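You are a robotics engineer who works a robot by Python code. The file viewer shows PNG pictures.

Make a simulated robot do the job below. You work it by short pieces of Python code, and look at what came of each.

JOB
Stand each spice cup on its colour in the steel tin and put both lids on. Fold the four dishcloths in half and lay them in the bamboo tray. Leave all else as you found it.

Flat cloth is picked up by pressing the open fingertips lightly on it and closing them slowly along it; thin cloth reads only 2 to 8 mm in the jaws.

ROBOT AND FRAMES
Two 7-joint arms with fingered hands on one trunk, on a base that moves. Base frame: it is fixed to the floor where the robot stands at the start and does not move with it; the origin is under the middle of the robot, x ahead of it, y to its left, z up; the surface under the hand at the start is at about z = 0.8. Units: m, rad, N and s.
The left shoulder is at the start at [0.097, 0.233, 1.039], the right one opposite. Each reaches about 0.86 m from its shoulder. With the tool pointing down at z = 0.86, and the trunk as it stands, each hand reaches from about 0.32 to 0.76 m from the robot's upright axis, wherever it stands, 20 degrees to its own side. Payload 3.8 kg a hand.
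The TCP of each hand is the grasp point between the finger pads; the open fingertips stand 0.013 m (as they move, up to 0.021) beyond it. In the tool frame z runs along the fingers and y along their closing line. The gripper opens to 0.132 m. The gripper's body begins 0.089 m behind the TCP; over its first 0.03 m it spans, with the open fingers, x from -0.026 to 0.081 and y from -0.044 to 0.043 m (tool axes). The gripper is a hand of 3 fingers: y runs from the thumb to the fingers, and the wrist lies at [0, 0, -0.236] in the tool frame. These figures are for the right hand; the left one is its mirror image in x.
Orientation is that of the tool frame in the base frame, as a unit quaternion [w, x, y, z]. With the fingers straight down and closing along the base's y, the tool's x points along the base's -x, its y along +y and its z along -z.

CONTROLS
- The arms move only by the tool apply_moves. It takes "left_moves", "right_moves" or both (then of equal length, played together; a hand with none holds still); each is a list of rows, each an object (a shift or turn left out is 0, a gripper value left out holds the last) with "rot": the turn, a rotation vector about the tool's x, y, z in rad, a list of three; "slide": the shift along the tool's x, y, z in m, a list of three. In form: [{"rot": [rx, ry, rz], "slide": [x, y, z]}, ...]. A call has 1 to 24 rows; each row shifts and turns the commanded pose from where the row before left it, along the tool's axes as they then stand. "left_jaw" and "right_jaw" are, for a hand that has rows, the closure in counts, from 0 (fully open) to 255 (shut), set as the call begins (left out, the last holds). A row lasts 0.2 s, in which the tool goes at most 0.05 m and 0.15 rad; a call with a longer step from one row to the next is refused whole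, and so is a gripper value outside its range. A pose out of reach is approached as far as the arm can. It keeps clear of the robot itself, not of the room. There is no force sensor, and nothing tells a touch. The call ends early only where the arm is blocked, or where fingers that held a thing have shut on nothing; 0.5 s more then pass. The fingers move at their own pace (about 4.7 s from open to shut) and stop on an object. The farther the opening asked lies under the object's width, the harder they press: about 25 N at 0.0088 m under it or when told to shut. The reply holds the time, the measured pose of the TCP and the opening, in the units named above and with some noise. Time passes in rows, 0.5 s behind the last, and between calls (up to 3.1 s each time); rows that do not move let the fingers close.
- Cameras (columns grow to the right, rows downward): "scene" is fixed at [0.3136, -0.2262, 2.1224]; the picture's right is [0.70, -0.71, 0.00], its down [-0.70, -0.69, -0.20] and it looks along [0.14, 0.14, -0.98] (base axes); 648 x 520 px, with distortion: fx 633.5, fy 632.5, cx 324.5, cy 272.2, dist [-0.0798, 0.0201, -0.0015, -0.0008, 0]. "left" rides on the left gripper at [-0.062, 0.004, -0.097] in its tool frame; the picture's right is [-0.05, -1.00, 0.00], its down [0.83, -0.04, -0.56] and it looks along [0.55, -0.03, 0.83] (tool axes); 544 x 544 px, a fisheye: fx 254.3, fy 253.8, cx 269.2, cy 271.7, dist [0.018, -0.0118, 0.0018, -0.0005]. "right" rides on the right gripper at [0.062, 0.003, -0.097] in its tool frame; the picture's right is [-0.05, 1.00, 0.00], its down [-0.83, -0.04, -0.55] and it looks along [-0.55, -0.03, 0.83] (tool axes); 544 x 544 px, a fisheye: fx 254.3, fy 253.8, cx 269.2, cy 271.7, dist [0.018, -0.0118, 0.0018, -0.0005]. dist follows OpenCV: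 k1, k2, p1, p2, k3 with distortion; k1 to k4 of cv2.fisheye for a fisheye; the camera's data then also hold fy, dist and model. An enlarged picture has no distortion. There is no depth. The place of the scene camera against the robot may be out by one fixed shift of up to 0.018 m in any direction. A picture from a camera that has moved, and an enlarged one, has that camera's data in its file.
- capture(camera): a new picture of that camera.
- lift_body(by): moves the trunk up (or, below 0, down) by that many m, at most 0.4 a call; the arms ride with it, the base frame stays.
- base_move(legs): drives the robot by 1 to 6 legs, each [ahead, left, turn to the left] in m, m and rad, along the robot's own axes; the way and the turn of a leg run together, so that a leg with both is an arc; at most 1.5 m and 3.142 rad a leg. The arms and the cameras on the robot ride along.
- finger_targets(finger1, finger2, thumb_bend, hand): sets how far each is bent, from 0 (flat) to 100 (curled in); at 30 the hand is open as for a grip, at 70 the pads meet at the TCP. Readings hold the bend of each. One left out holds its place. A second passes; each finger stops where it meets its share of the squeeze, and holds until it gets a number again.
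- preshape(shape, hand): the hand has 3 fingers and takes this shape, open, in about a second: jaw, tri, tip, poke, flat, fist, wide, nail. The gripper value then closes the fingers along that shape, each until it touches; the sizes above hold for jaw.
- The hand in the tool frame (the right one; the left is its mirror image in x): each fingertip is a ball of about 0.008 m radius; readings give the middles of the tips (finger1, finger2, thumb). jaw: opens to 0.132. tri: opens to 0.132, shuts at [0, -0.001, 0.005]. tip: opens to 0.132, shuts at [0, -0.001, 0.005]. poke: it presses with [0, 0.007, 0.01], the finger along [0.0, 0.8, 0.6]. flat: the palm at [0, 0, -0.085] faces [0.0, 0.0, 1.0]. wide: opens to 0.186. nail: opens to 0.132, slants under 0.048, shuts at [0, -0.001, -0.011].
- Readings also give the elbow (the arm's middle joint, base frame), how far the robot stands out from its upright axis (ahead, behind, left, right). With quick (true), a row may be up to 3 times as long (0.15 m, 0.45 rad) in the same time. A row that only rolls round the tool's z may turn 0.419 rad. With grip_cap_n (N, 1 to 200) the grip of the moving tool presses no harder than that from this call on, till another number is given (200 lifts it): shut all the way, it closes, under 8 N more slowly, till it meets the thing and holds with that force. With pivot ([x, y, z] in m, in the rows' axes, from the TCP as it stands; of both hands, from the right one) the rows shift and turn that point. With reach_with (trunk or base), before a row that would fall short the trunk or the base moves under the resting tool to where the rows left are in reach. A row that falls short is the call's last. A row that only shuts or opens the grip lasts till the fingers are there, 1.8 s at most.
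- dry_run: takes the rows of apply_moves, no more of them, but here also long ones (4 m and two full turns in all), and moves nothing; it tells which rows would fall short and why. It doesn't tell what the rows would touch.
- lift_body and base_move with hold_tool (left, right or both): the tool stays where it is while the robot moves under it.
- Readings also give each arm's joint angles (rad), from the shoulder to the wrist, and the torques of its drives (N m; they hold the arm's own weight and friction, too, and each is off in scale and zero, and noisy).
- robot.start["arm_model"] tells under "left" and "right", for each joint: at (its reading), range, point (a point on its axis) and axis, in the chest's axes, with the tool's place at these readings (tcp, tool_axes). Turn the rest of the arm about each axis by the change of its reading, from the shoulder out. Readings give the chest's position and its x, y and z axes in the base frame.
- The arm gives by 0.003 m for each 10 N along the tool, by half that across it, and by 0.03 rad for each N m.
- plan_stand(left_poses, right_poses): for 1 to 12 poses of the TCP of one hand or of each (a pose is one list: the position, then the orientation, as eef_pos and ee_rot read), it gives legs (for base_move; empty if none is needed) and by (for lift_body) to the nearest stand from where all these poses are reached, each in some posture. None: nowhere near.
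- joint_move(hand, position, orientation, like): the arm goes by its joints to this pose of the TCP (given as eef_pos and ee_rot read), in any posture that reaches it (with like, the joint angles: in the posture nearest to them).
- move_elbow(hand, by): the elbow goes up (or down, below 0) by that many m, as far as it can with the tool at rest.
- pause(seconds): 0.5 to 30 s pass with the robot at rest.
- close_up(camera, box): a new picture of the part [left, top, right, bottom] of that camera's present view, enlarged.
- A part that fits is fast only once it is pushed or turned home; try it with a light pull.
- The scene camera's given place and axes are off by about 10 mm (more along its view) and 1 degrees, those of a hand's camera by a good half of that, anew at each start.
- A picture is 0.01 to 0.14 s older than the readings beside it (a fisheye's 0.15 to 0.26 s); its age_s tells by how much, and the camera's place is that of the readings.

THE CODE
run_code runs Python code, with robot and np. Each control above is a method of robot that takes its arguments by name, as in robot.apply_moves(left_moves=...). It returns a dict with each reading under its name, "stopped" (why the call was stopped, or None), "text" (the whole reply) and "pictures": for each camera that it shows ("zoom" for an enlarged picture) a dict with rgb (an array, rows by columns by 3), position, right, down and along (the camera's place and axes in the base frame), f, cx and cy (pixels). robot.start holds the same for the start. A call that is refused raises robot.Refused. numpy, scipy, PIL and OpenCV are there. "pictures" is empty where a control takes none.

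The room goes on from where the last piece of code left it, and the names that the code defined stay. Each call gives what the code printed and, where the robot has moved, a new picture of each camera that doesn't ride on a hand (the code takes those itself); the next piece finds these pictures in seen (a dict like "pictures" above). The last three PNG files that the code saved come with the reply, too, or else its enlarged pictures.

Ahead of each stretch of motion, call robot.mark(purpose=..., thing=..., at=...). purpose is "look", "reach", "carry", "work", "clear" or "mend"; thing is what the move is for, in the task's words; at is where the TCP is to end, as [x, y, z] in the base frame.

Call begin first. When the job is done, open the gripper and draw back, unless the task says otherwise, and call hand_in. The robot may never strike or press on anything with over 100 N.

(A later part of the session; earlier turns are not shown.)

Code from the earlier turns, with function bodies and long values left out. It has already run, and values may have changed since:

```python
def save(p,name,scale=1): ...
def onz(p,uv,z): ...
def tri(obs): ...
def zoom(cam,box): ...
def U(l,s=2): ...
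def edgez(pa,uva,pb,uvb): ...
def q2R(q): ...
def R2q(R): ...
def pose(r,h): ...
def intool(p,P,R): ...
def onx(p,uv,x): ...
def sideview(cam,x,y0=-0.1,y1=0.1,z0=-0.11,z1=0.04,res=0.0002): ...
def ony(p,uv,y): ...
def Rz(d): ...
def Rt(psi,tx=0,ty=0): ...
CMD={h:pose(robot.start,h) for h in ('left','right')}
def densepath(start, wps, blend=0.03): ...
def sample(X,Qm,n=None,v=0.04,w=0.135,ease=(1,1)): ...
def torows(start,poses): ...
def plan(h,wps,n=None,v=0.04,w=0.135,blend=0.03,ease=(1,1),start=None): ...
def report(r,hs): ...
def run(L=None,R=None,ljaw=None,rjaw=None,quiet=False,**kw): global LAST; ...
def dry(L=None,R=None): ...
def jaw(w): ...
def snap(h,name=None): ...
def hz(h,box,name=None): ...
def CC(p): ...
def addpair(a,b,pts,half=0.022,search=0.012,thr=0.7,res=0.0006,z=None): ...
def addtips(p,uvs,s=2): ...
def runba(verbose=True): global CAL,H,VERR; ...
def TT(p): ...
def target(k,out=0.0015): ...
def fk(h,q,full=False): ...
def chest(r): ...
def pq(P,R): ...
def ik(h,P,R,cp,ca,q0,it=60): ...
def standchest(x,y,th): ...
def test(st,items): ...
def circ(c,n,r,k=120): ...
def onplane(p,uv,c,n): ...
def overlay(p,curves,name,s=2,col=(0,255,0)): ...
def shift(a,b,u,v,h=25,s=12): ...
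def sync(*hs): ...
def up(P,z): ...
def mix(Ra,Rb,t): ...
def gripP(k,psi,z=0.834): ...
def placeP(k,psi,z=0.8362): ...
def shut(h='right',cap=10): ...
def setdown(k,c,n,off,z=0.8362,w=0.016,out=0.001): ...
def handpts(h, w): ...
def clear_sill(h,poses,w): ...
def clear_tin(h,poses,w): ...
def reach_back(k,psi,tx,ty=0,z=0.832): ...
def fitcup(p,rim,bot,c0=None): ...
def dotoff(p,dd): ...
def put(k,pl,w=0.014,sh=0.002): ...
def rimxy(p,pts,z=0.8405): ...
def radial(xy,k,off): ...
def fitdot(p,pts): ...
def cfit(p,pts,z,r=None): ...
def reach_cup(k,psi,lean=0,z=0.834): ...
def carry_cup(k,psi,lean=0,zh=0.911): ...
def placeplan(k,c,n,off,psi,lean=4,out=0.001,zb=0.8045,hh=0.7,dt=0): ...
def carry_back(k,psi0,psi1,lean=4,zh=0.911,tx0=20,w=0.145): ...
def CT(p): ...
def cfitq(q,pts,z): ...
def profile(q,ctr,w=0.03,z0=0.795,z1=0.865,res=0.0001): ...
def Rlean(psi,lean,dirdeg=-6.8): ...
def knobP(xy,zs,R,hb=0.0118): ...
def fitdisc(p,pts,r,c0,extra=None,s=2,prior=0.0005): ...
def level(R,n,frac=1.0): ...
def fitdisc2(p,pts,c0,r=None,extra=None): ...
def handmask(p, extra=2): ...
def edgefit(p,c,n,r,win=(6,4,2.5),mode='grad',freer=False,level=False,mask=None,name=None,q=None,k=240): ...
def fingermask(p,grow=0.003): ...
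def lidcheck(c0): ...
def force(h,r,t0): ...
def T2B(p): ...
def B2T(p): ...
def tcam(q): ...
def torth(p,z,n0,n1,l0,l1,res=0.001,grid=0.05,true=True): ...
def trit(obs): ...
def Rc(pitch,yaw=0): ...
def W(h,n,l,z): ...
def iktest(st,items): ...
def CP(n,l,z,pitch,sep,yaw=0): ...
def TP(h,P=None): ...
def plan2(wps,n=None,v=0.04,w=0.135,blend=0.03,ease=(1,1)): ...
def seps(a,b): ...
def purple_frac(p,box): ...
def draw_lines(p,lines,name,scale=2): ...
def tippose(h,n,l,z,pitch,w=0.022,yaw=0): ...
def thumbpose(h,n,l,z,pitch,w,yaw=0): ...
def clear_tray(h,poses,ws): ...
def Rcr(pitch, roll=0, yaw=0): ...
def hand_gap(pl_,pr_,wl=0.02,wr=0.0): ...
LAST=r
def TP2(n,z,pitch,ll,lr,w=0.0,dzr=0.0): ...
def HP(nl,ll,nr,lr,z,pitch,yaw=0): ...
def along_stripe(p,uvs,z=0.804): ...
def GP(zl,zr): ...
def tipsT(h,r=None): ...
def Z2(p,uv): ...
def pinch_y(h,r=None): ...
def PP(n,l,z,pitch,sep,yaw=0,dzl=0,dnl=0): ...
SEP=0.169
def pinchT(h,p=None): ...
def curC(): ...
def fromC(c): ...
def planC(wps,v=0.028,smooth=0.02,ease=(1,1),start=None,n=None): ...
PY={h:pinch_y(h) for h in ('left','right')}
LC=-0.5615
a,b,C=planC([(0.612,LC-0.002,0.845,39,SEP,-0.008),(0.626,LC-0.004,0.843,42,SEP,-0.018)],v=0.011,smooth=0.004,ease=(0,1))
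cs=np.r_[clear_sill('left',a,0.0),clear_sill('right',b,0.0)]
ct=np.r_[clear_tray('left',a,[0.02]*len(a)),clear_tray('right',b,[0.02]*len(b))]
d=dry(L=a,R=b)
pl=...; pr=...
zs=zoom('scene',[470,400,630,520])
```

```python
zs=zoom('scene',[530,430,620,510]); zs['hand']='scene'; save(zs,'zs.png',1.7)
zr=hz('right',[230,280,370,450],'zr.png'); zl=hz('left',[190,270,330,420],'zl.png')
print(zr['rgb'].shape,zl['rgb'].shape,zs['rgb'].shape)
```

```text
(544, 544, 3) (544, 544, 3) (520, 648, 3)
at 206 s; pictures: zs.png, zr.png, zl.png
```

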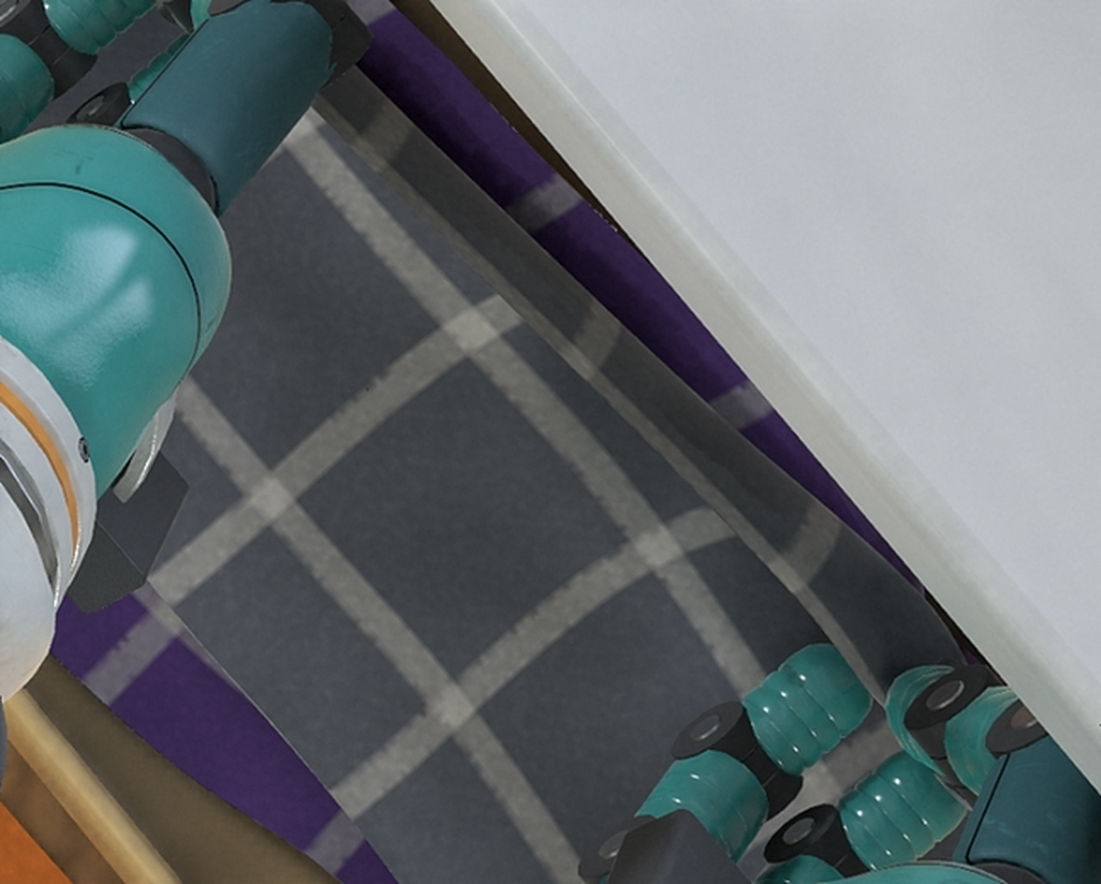

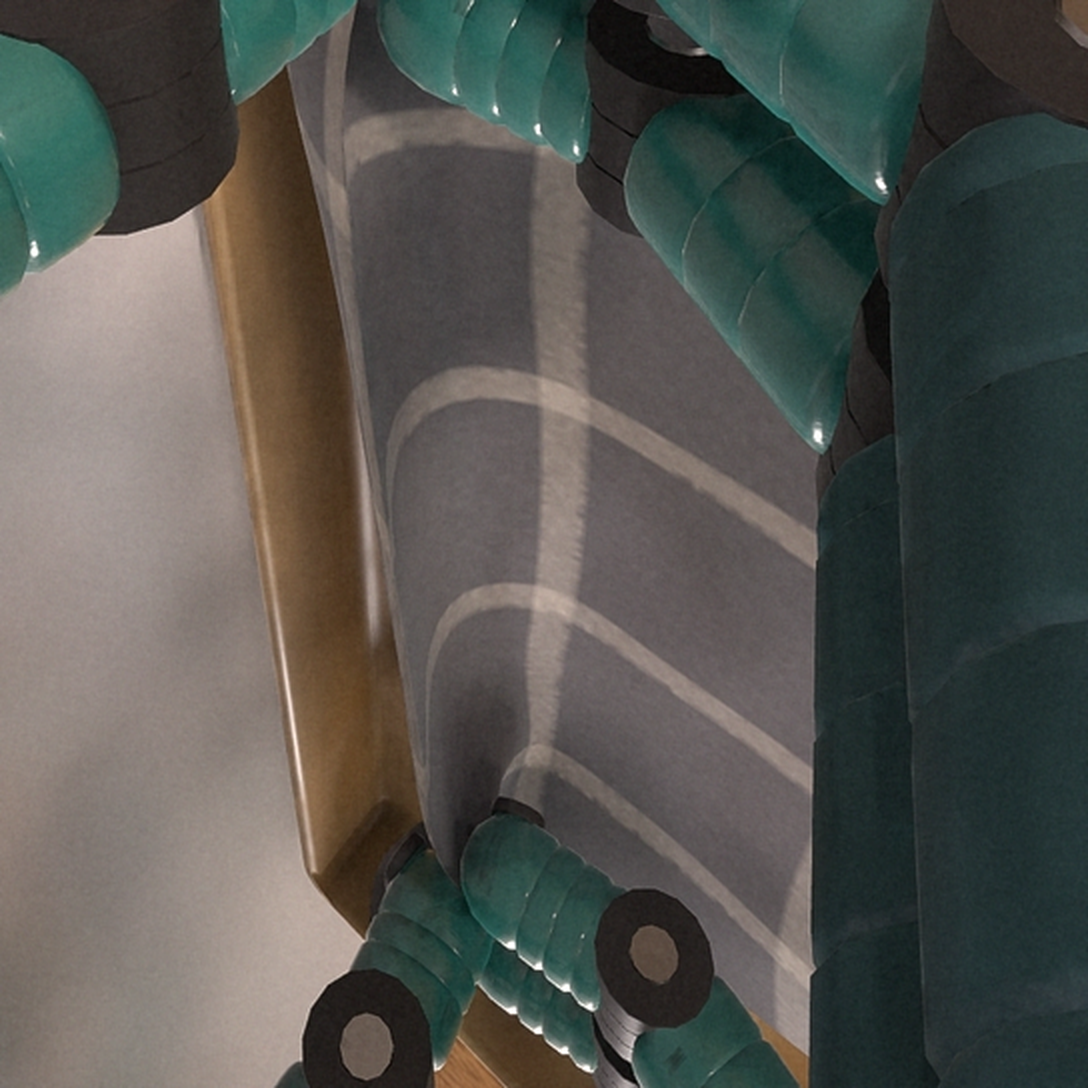

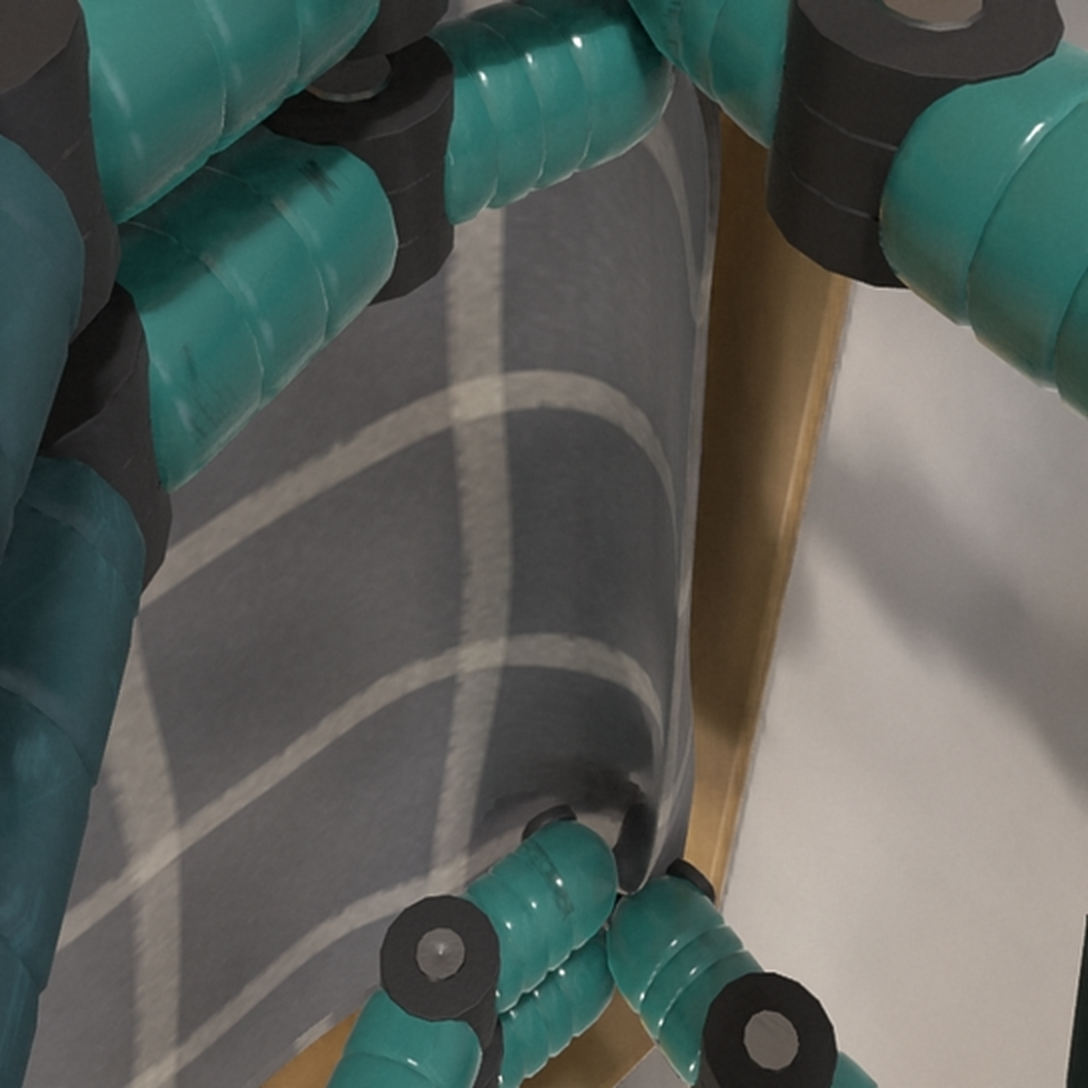

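```python
Pr_,Rr_=pose(LAST,'right')
for s_,r_,l_ in [((790,572),(338,185),(677,780)),((580,360),(385,545),(683,600))]:
    X,e=tri([(CC(zr),U([r_])),(CC(zl),U([l_]))]); print('LR',B2T(X).round(4),np.round(e,4),'tool',(Rr_.T@(X-Pr_)).round(4))
    X,e=tri([(CC(zr),U([r_])),(CC(zl),U([l_])),(CC(zs),U([s_],1.7))]); print('LRS',B2T(X).round(4),np.round(e,4),'tool',(Rr_.T@(X-Pr_)).round(4))
print(LAST['right_fingertips'],LAST['left_fingertips']); print([k for k in LAST.keys() if k.startswith('right')]); print(LAST['text'][:1500])
```

```text
LR [ 0.6388 -0.6155  0.8423] [0.0018 0.0018] tool [-0.0333  0.0062  0.0038]
LRS [ 0.6388 -0.615   0.8421] [0.002  0.0018 0.0005] tool [-0.0339  0.0063  0.004 ]
LR [ 0.63   -0.5645  0.8467] [0.0027 0.0027] tool [-0.0843  0.0098 -0.0053]
LRS [ 0.6312 -0.5633  0.8466] [0.002  0.0038 0.0021] tool [-0.0856  0.0091 -0.0044]
[[0.0127, 0.015, 0.0043], [-0.0125, 0.0173, 0.0053], [0.0001, 0.0005, 0.002]] [[-0.0121, -0.0046, 0.0016], [0.0135, -0.0032, 0.0033], [0.0003, -0.016, 0.0024]]
['right_eef_pos', 'right_ee_rot', 'right_gripper_width', 'right_shape', 'right_bend', 'right_fingertips', 'right_joint angles', 'right_joint torques', 'right_elbow', "right joints allow a turn about the tool's z of"]
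time: 205.9
left_eef_pos: [0.5501, -0.55, 0.8333]
left_ee_rot: [0.235, -0.622, 0.697, -0.268]
left_gripper_width: 0.0049
left_shape: jaw
left_bend: [75.0, 75.0, 64.0]
left_fingertips: [[-0.0121, -0.0046, 0.0016], [0.0135, -0.0032, 0.0033], [0.0003, -0.016, 0.0024]]
left_joint angles: [2.108, 0.691, -1.499, 1.6, -2.232, 1.293, 1.531]
left_joint torques: [16.64, 4.3, 6.13, -0.27, -0.54, 0.18, 0.05]
left_elbow: [0.3348, -0.2419, 1.059]
right_eef_pos: [0.5595, -0.7202, 0.8492]
right_ee_rot: [0.237, -0.62, 0.699, -0.266]
right_gripper_width: 0.0055
right_shape: jaw
right_bend: [66.0, 65.0, 70.0]
right_fingertips: [[0.0127, 0.015, 0.0043], [-0.0125, 0.0173, 0.0053], [0.0001, 0.0005, 0.002]]
right_joint angles: [2.037, 1.138, -1.487, 1.749, 0.97, -1.105, -1.85]
right_joint torques: [14.19, 4.86, 6.15, -1.39, -0.7, -0.27, -0.06]
right_elbow: [0.2061, -0.9222, 1.074]
left joints allow a turn about the tool's z of: [4.887, -2.094]
right joints allow a turn about the tool's z of: [6.283, -1.571]
trunk travel left (down, up): [-0.33, 0.151]
robot x, y, heading: [-0.1115, -0.4665, -0.114]
stands out: [0.71, 0.28, 0.34, 0.48]
chest position: [-0.0605, -0.4775, 1.0309]
chest axes: [[0.8561, -0.0961, -0.5078], [0.1116, 0.9938, 0.0001], [0.5046, -0.0567, 0.8615]]
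at 206 s; pictures: none, as the robot has not moved
```

```python
robot.mark(purpose='mend',thing='grey dishcloth (move the right pinch onto the midline)',at=(CMD['right'][0]+T2B([0,0.034,0])).round(3).tolist())
r=robot.finger_targets(finger1=61.5,finger2=61,hand='right'); LAST=r
print(r['right_bend'],r['right_fingertips'],r['right_gripper_width'],r['stopped'])
pl=snap('left'); pr=snap('right','r.png'); zl=hz('left',[210,330,330,450],'zl.png'); zr=hz('right',[215,170,355,350],'zr.png')
```

```text
[60.0, 60.0, 100.0] [[0.012, 0.0243, 0.0063], [-0.0115, 0.024, 0.0057], [0.0005, 0.0194, -0.0108]] 0.0052 None
at 207 s; pictures: scene, r.png, zl.png, zr.png
```

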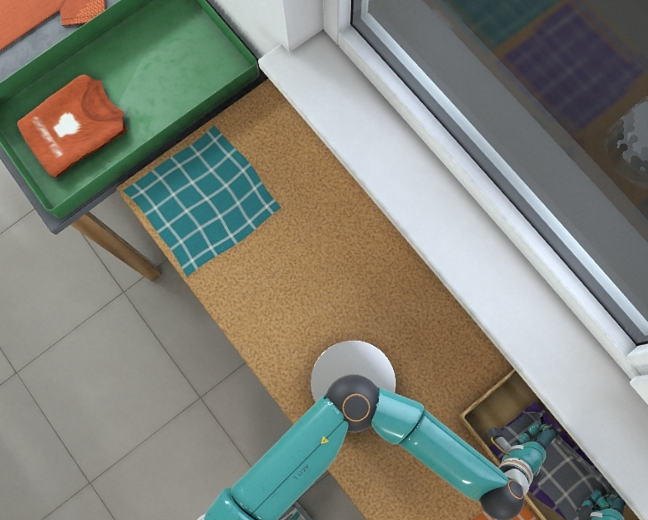

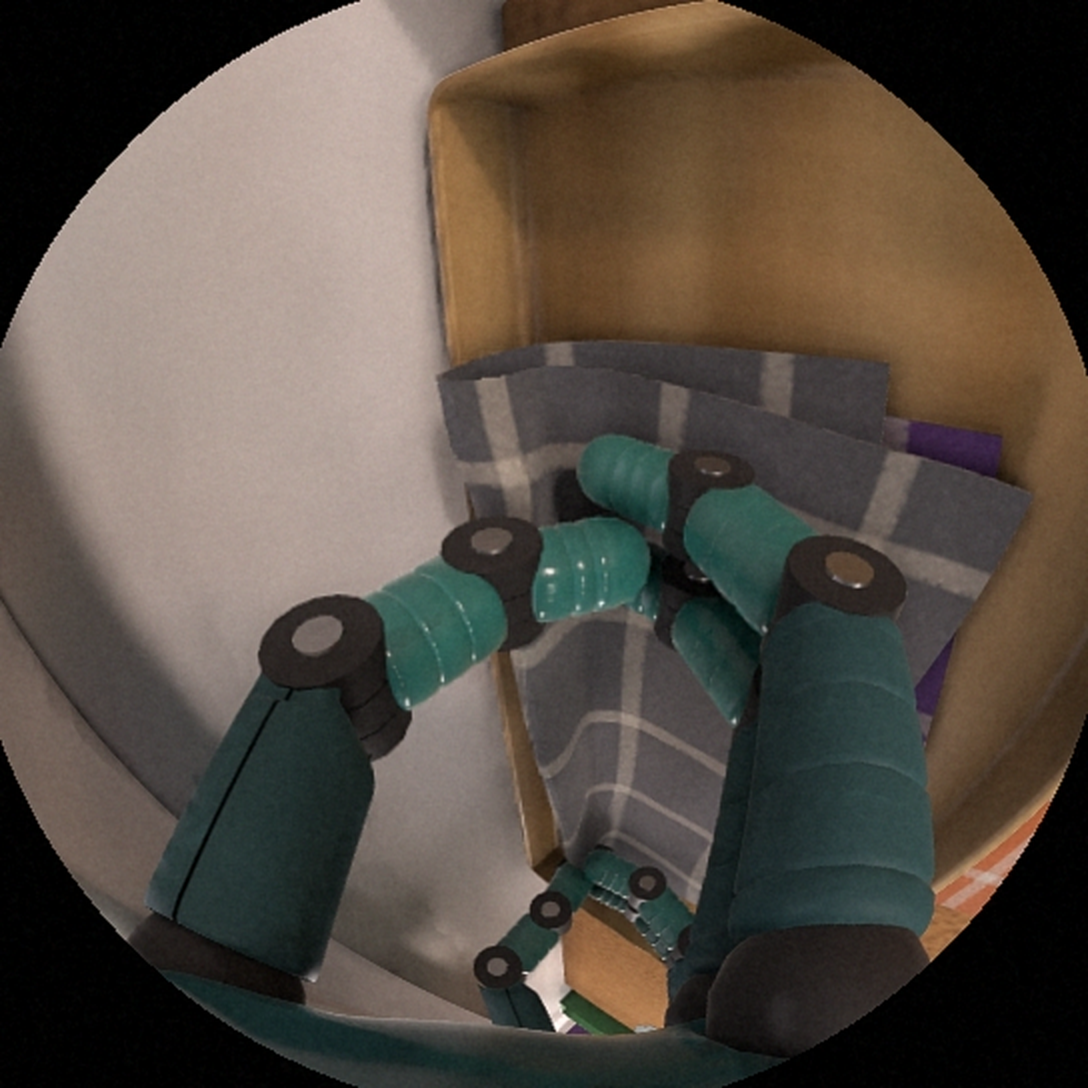

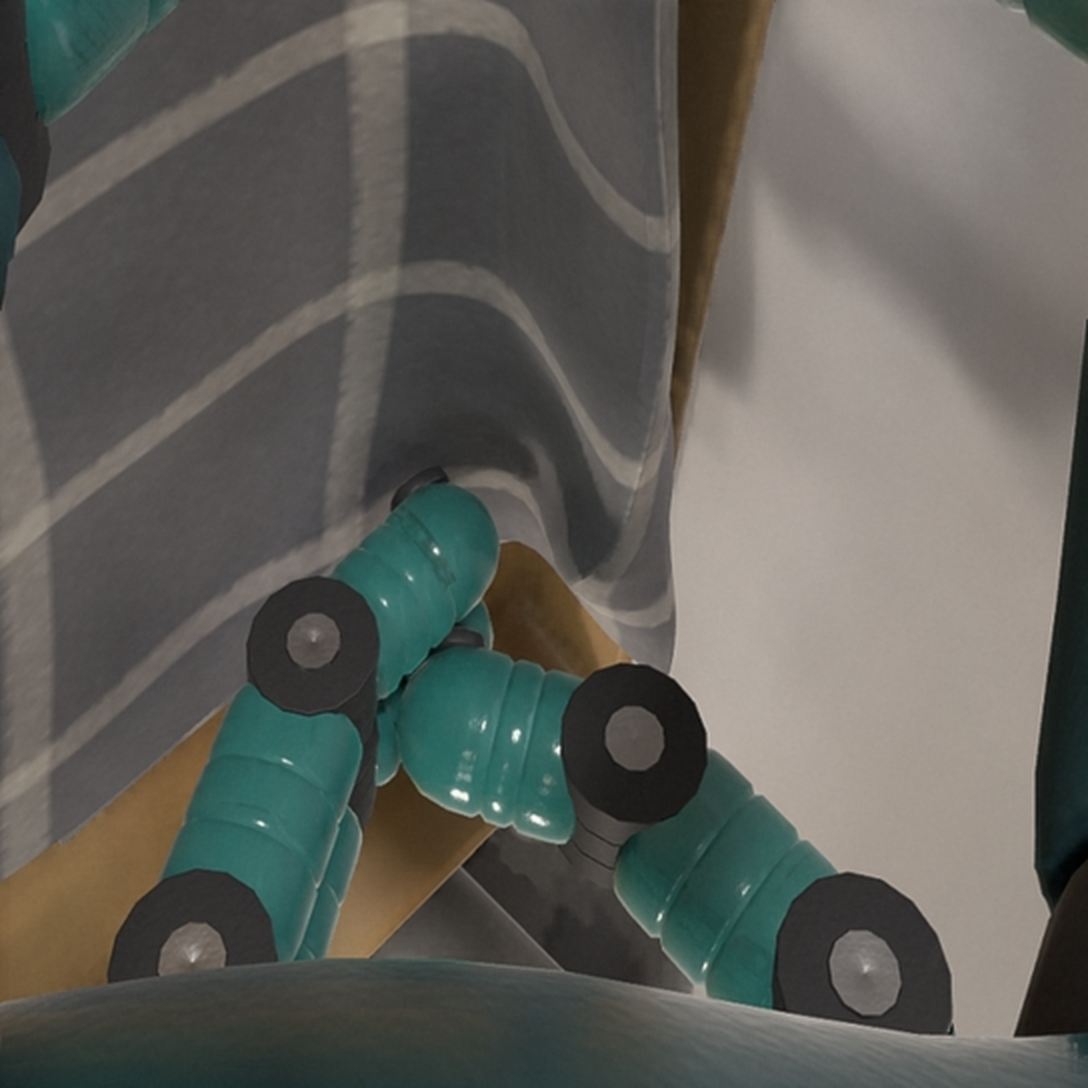

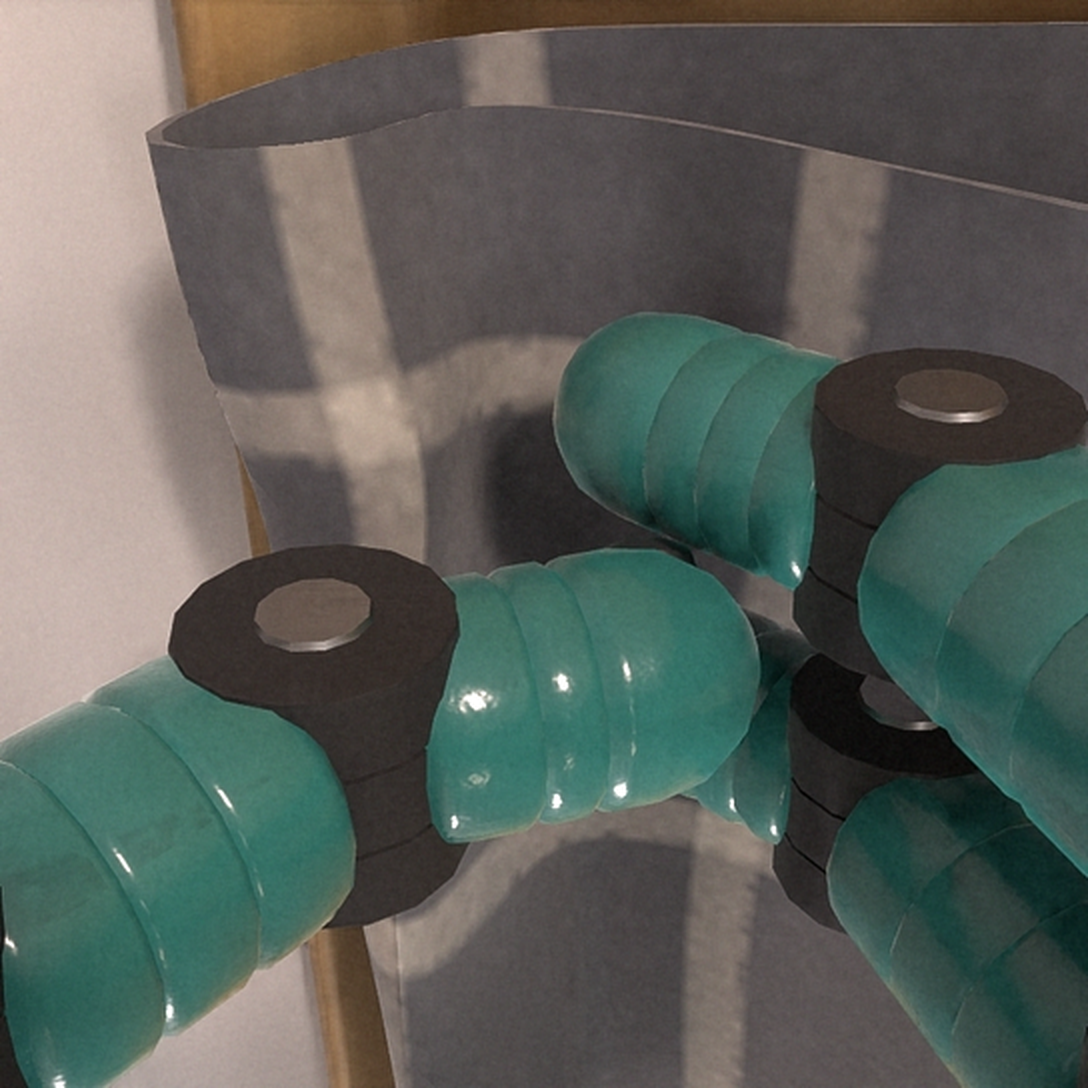

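```python
def PH(h,n,l,z,pitch,yaw=0,roll=0,py=None):
    R_=Rcr(pitch,roll,yaw); return (W(h,n,l,z)-R_[:,1]*(PY[h] if py is None else py),R_)
print(pinchT('left'))
a=plan('left',[PH('left',0.600,-0.480,0.856,34),PH('left',0.570,-0.476,0.870,22)],n=6,blend=0.01)
b=plan('right',[PH('right',0.618,-0.646,0.872,38,py=0),PH('right',0.595,-0.612,0.888,24,py=0)],n=6,blend=0.01)
cs=np.r_[clear_sill('left',a,0.0),clear_sill('right',b,0.022)]; ct=np.r_[clear_tray('left',a,[0.02]*len(a)),clear_tray('right',b,[0.02]*len(b))]
print(cs,ct,[round(hand_gap(x,y,0,0.02),3) for x,y in zip(a,b)])
d=dry(L=a,R=b)
```

```text
[ 0.617 -0.481  0.843]
[39 36 34 36 38 39  8  1 -2 -3 -1  0] [13 16 23 26 28 28 46 46 52 58 62 63] [np.float64(0.075), np.float64(0.072), np.float64(0.063), np.float64(0.055), np.float64(0.049), np.float64(0.047)]
every row is in reach
left fingertips at the last pose, as now bent (base frame): [[0.508, -0.527, 0.863], [0.505, -0.551, 0.862], [0.518, -0.541, 0.868]]
right fingertips at the last pose, as now bent (base frame): [[0.497, -0.687, 0.874], [0.5, -0.663, 0.874], [0.497, -0.675, 0.89]]
at 207 s; pictures: scene
```

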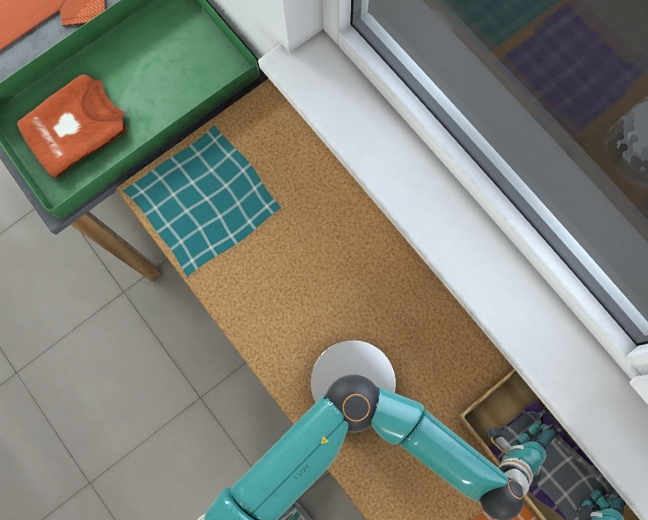

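```python
b=plan('right',[PH('right',0.606,-0.648,0.864,39,py=0),PH('right',0.568,-0.615,0.886,25,py=0)],n=6,blend=0.01)
cs=np.r_[clear_sill('left',a,0.0),clear_sill('right',b,0.022)]; ct=np.r_[clear_tray('left',a,[0.02]*len(a)),clear_tray('right',b,[0.02]*len(b))]
print(cs,ct,[round(hand_gap(x,y,0,0.02),3) for x,y in zip(a,b)])
d=dry(L=a,R=b)
if 'every row' in d['text'] and cs.min()>=12 and ct.min()>8:
    robot.mark(purpose='mend',thing='grey dishcloth (stand its crest up for a new pinch)',at=a[-1][0].round(3).tolist())
    r=run(L=a,R=b,rjaw=jaw(0.022)); print(r['right_fingertips'],r['left_fingertips'])
    pl=snap('left','l.png'); pr=snap('right','r.png')
    zs=zoom('scene',[470,400,630,520]); zs['hand']='scene'; save(zs,'zs.png',1.5)
```

```text
[39 36 34 36 38 39 12 12 15 20 25 28] [13 16 23 26 28 28 42 33 38 44 47 48] [np.float64(0.074), np.float64(0.071), np.float64(0.062), np.float64(0.052), np.float64(0.045), np.float64(0.041)]
every row is in reach
left fingertips at the last pose, as now bent (base frame): [[0.508, -0.527, 0.863], [0.505, -0.551, 0.862], [0.518, -0.541, 0.868]]
right fingertips at the last pose, as now bent (base frame): [[0.47, -0.687, 0.872], [0.473, -0.663, 0.871], [0.47, -0.675, 0.888]]
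6 rows
left pos [ 0.5025 -0.5389  0.8636] err [0.     0.0001 0.0003] rerr [-0.005 -0.002  0.002] w 0.0049 q [2.178, 0.717, -1.382, 1.522, -1.789, 1.438, 1.304]
right pos [ 0.491  -0.6769  0.8871] err [ 0.0008  0.0005 -0.0001] rerr [0.002 0.002 0.005] w 0.0209 q [2.197, 1.11, -1.452, 1.77, 1.396, -1.339, -1.948]
t 208.5 stopped None chest [-0.0606, -0.4772, 1.0292]
[[0.0125, 0.0186, 0.0065], [-0.0123, 0.0184, 0.0059], [-0.0002, -0.0204, 0.0039]] [[-0.0121, -0.0046, 0.0016], [0.0135, -0.0032, 0.0033], [0.0003, -0.016, 0.0024]]
at 209 s; pictures: scene, l.png, r.png, zs.png
```

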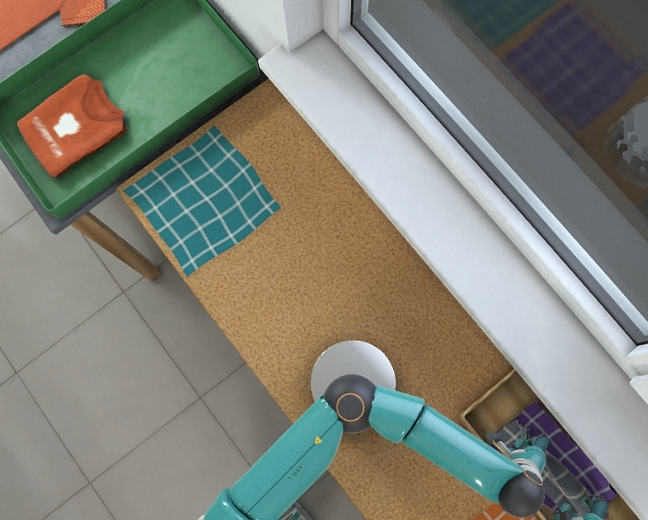

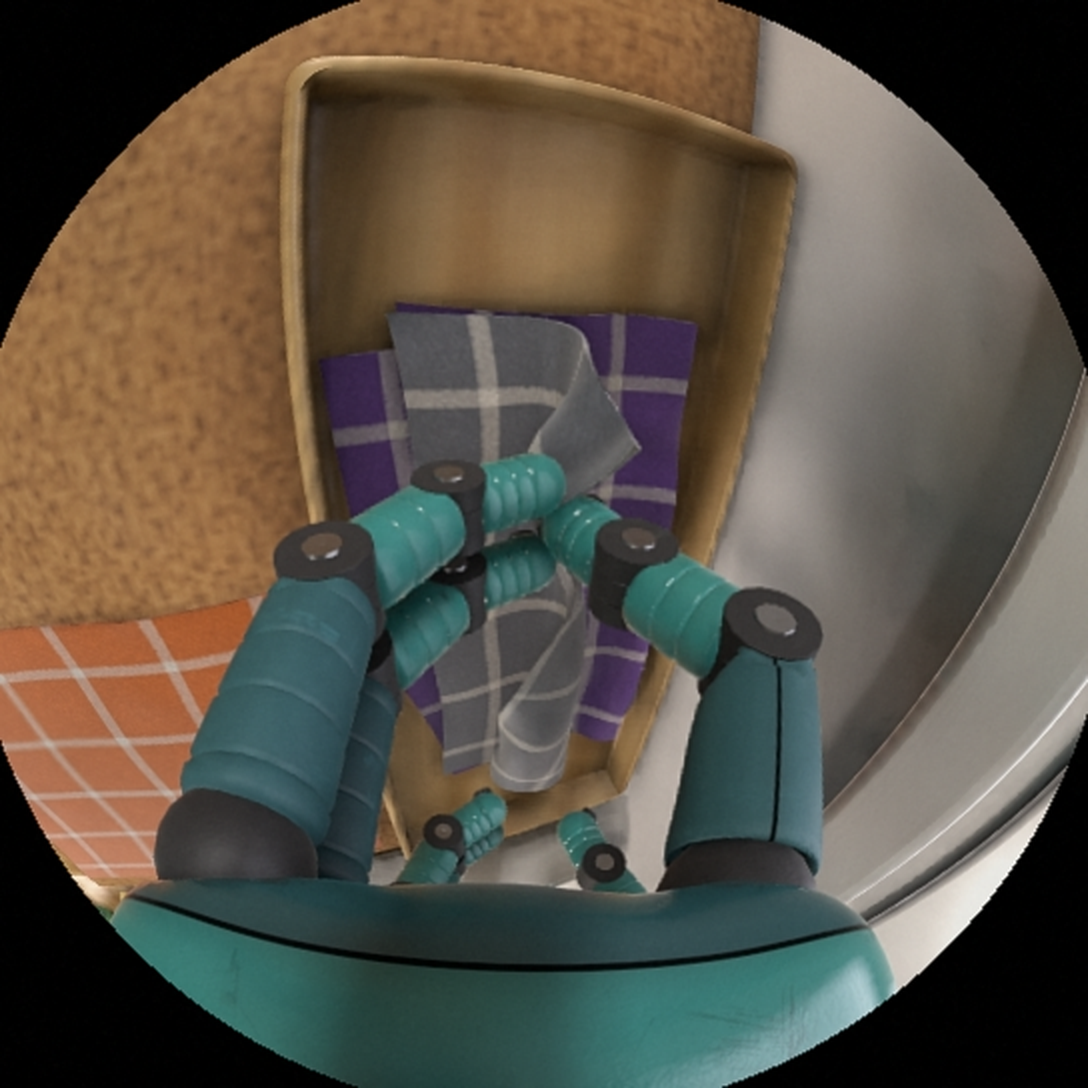

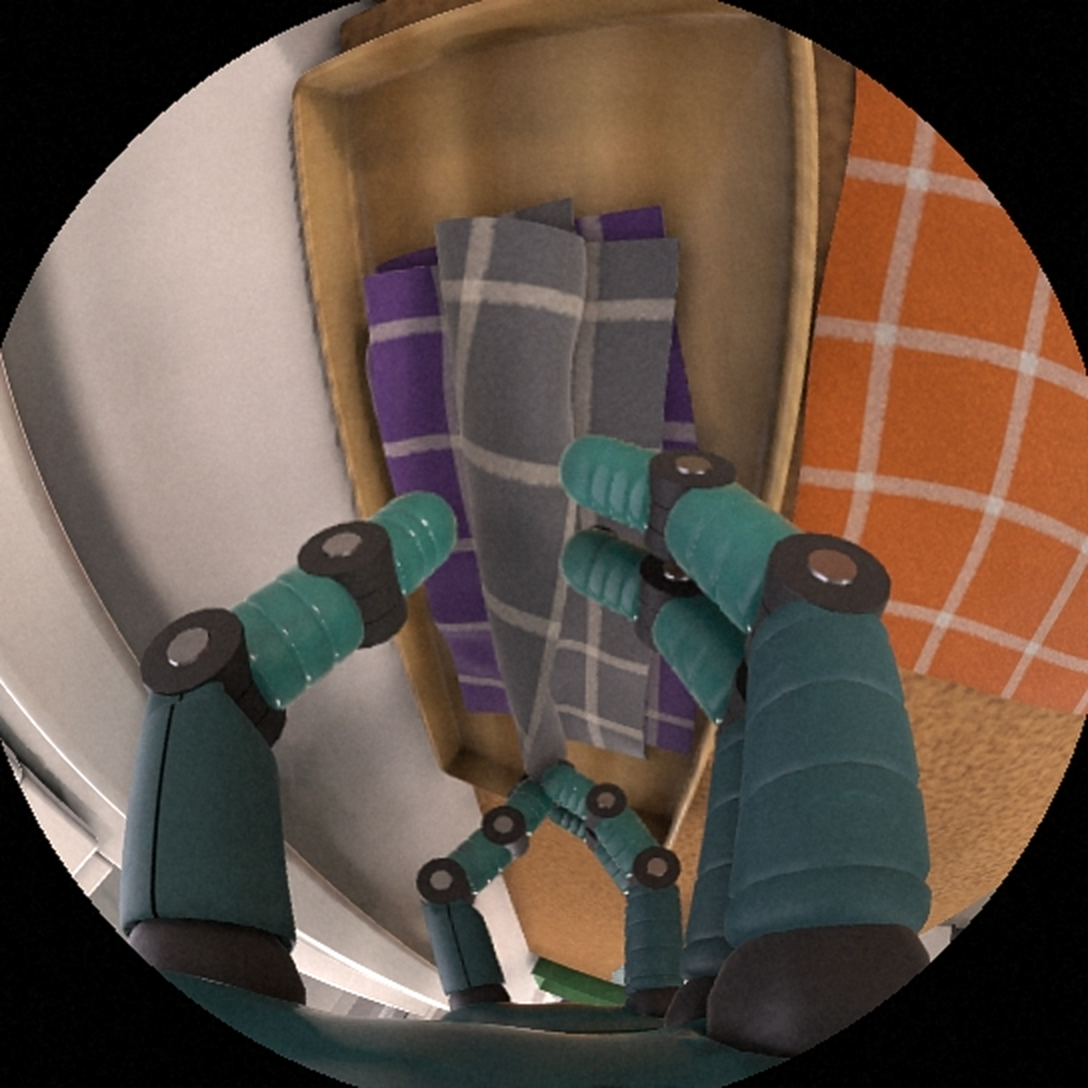

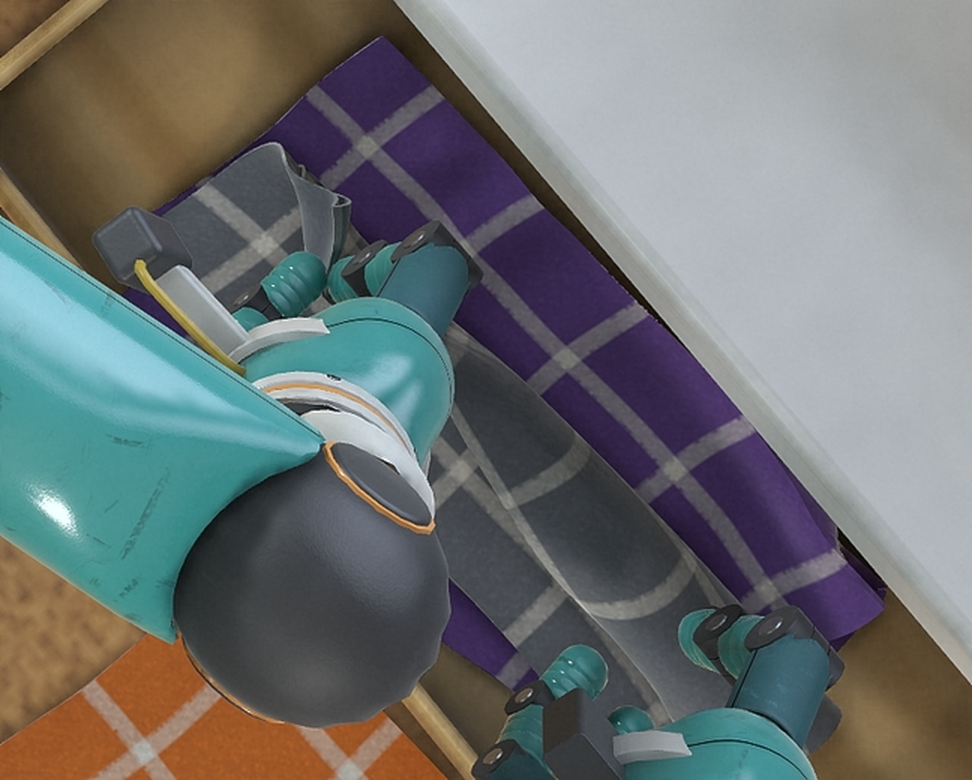

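```python
zl=hz('left',[215,290,325,400],'zl.png'); zr=hz('right',[200,190,380,390],'zr.png')
for s_,r_ in [((512,503),(553,628)),((585,608),(570,482))]:
    X,e=tri([(CC(pr),U([r_])),(CC(zs),U([s_],1.5))]); print('RS',B2T(X).round(4),np.round(e,4))
for l_,r_ in [((532,690),(553,628)),((503,725),(570,482)),((495,765),(582,305))]:
    X,e=tri([(CC(pr),U([r_])),(CC(pl),U([l_]))]); print('RL',B2T(X).round(4),np.round(e,4))
```

```text
RS [ 0.5744 -0.5551  0.8549] [0.0009 0.0009]
RS [ 0.5748 -0.5999  0.8352] [0.0005 0.0005]
RL [ 0.5752 -0.5533  0.8538] [0.0011 0.0011]
RL [ 0.5736 -0.5998  0.835 ] [0.0008 0.0008]
RL [ 0.5734 -0.6529  0.8236] [0.0002 0.0002]
at 209 s; pictures: zl.png, zr.png
```

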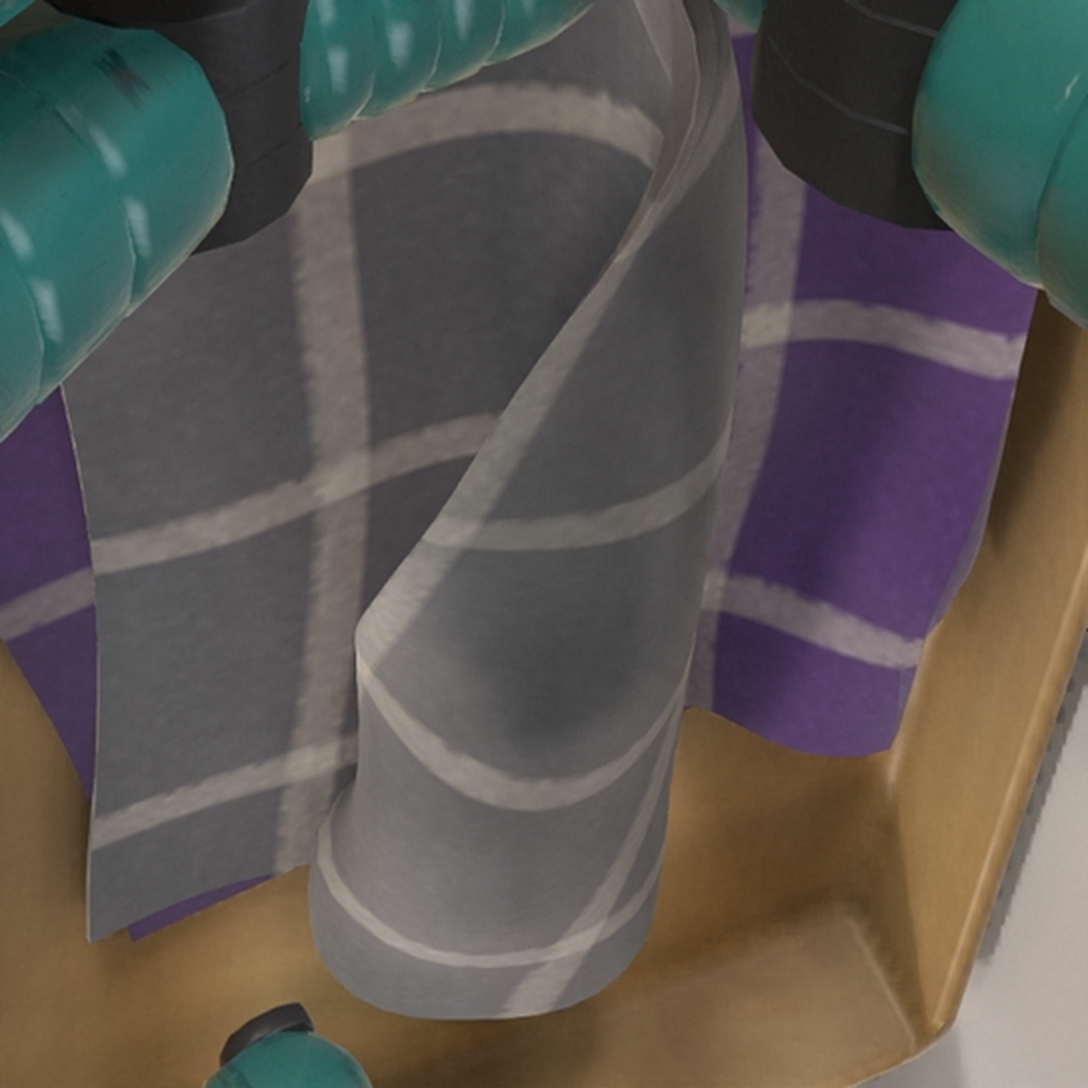

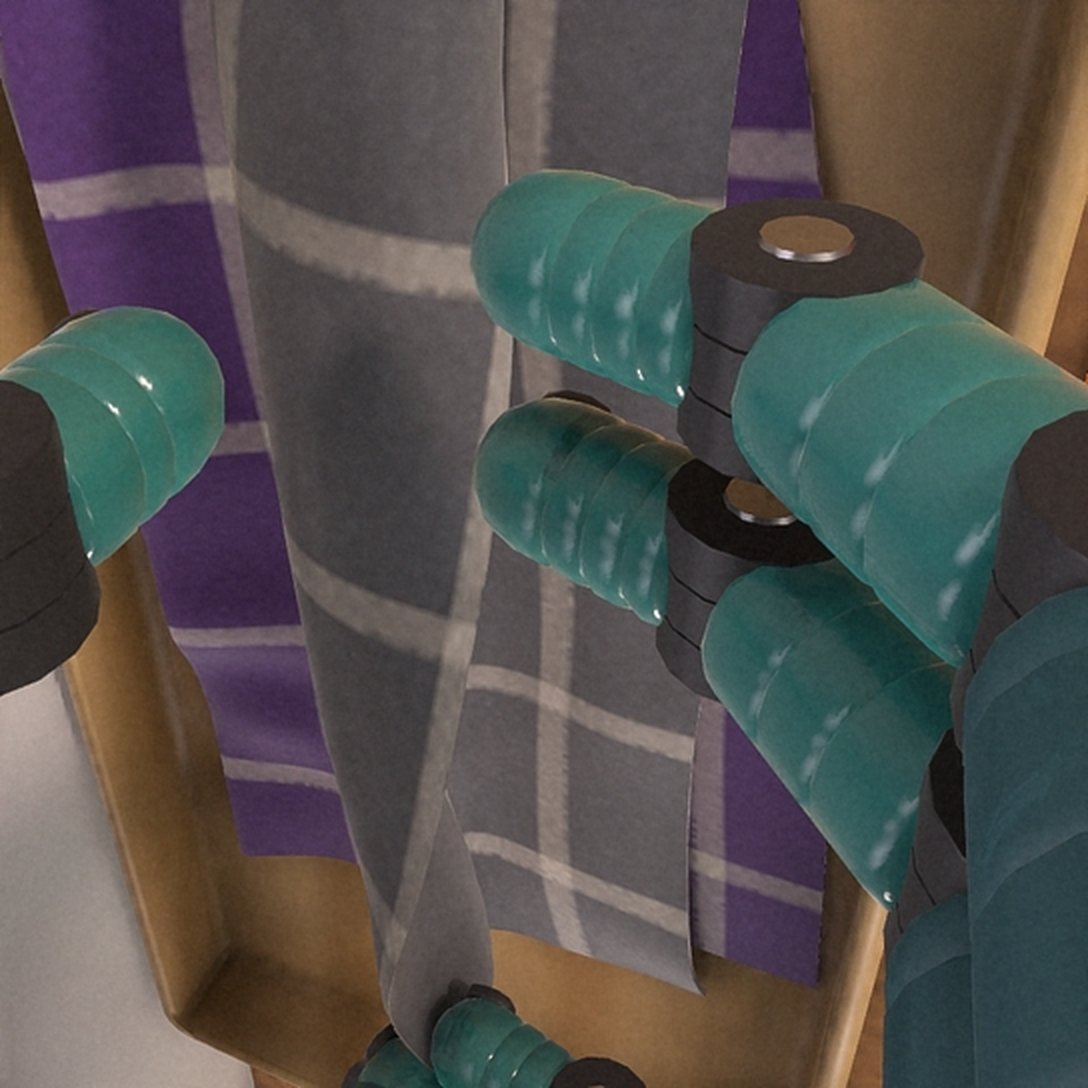

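```python
for n_,z_,p_ in [(0.578,0.90,25),(0.582,0.90,28),(0.585,0.895,28),(0.585,0.90,32)]:
    q=PH('left',n_,-0.474,z_,p_,roll=12); print(n_,z_,p_,clear_sill('left',[q],0.0),round(hand_gap(q,CMD['right'],0,0.02),3))
a=plan('left',[PH('left',0.582,-0.474,0.90,27,roll=12)],n=4)
cs=clear_sill('left',a,0.0); print(cs); d=dry(L=a)
if 'every row' in d['text'] and cs.min()>=12:
    r=run(L=a)
    pl=snap('left'); pr=snap('right','r.png'); zl=hz('left',[205,280,345,420],'zl.png')
    zs=zoom('scene',[470,400,630,520]); zs['hand']='scene'; save(zs,'zs.png',1.5)
```

```text
0.578 0.9 25 [25] 0.067
0.582 0.9 28 [24] 0.066
0.585 0.895 28 [21] 0.066
0.585 0.9 32 [25] 0.065
[35 28 24 23]
every row is in reach
left fingertips at the last pose, as now bent (base frame): [[0.52, -0.528, 0.89], [0.518, -0.552, 0.895], [0.53, -0.54, 0.898]]
4 rows
left pos [ 0.5144 -0.539   0.8933] err [-0.0005  0.0005  0.0007] rerr [-0.006 -0.003 -0.   ] w 0.0049 q [2.131, 0.848, -1.299, 1.641, -1.834, 1.286, 1.365]
t 209.9 stopped None chest [-0.0607, -0.4772, 1.0292]
at 210 s; pictures: scene, r.png, zl.png, zs.png
```

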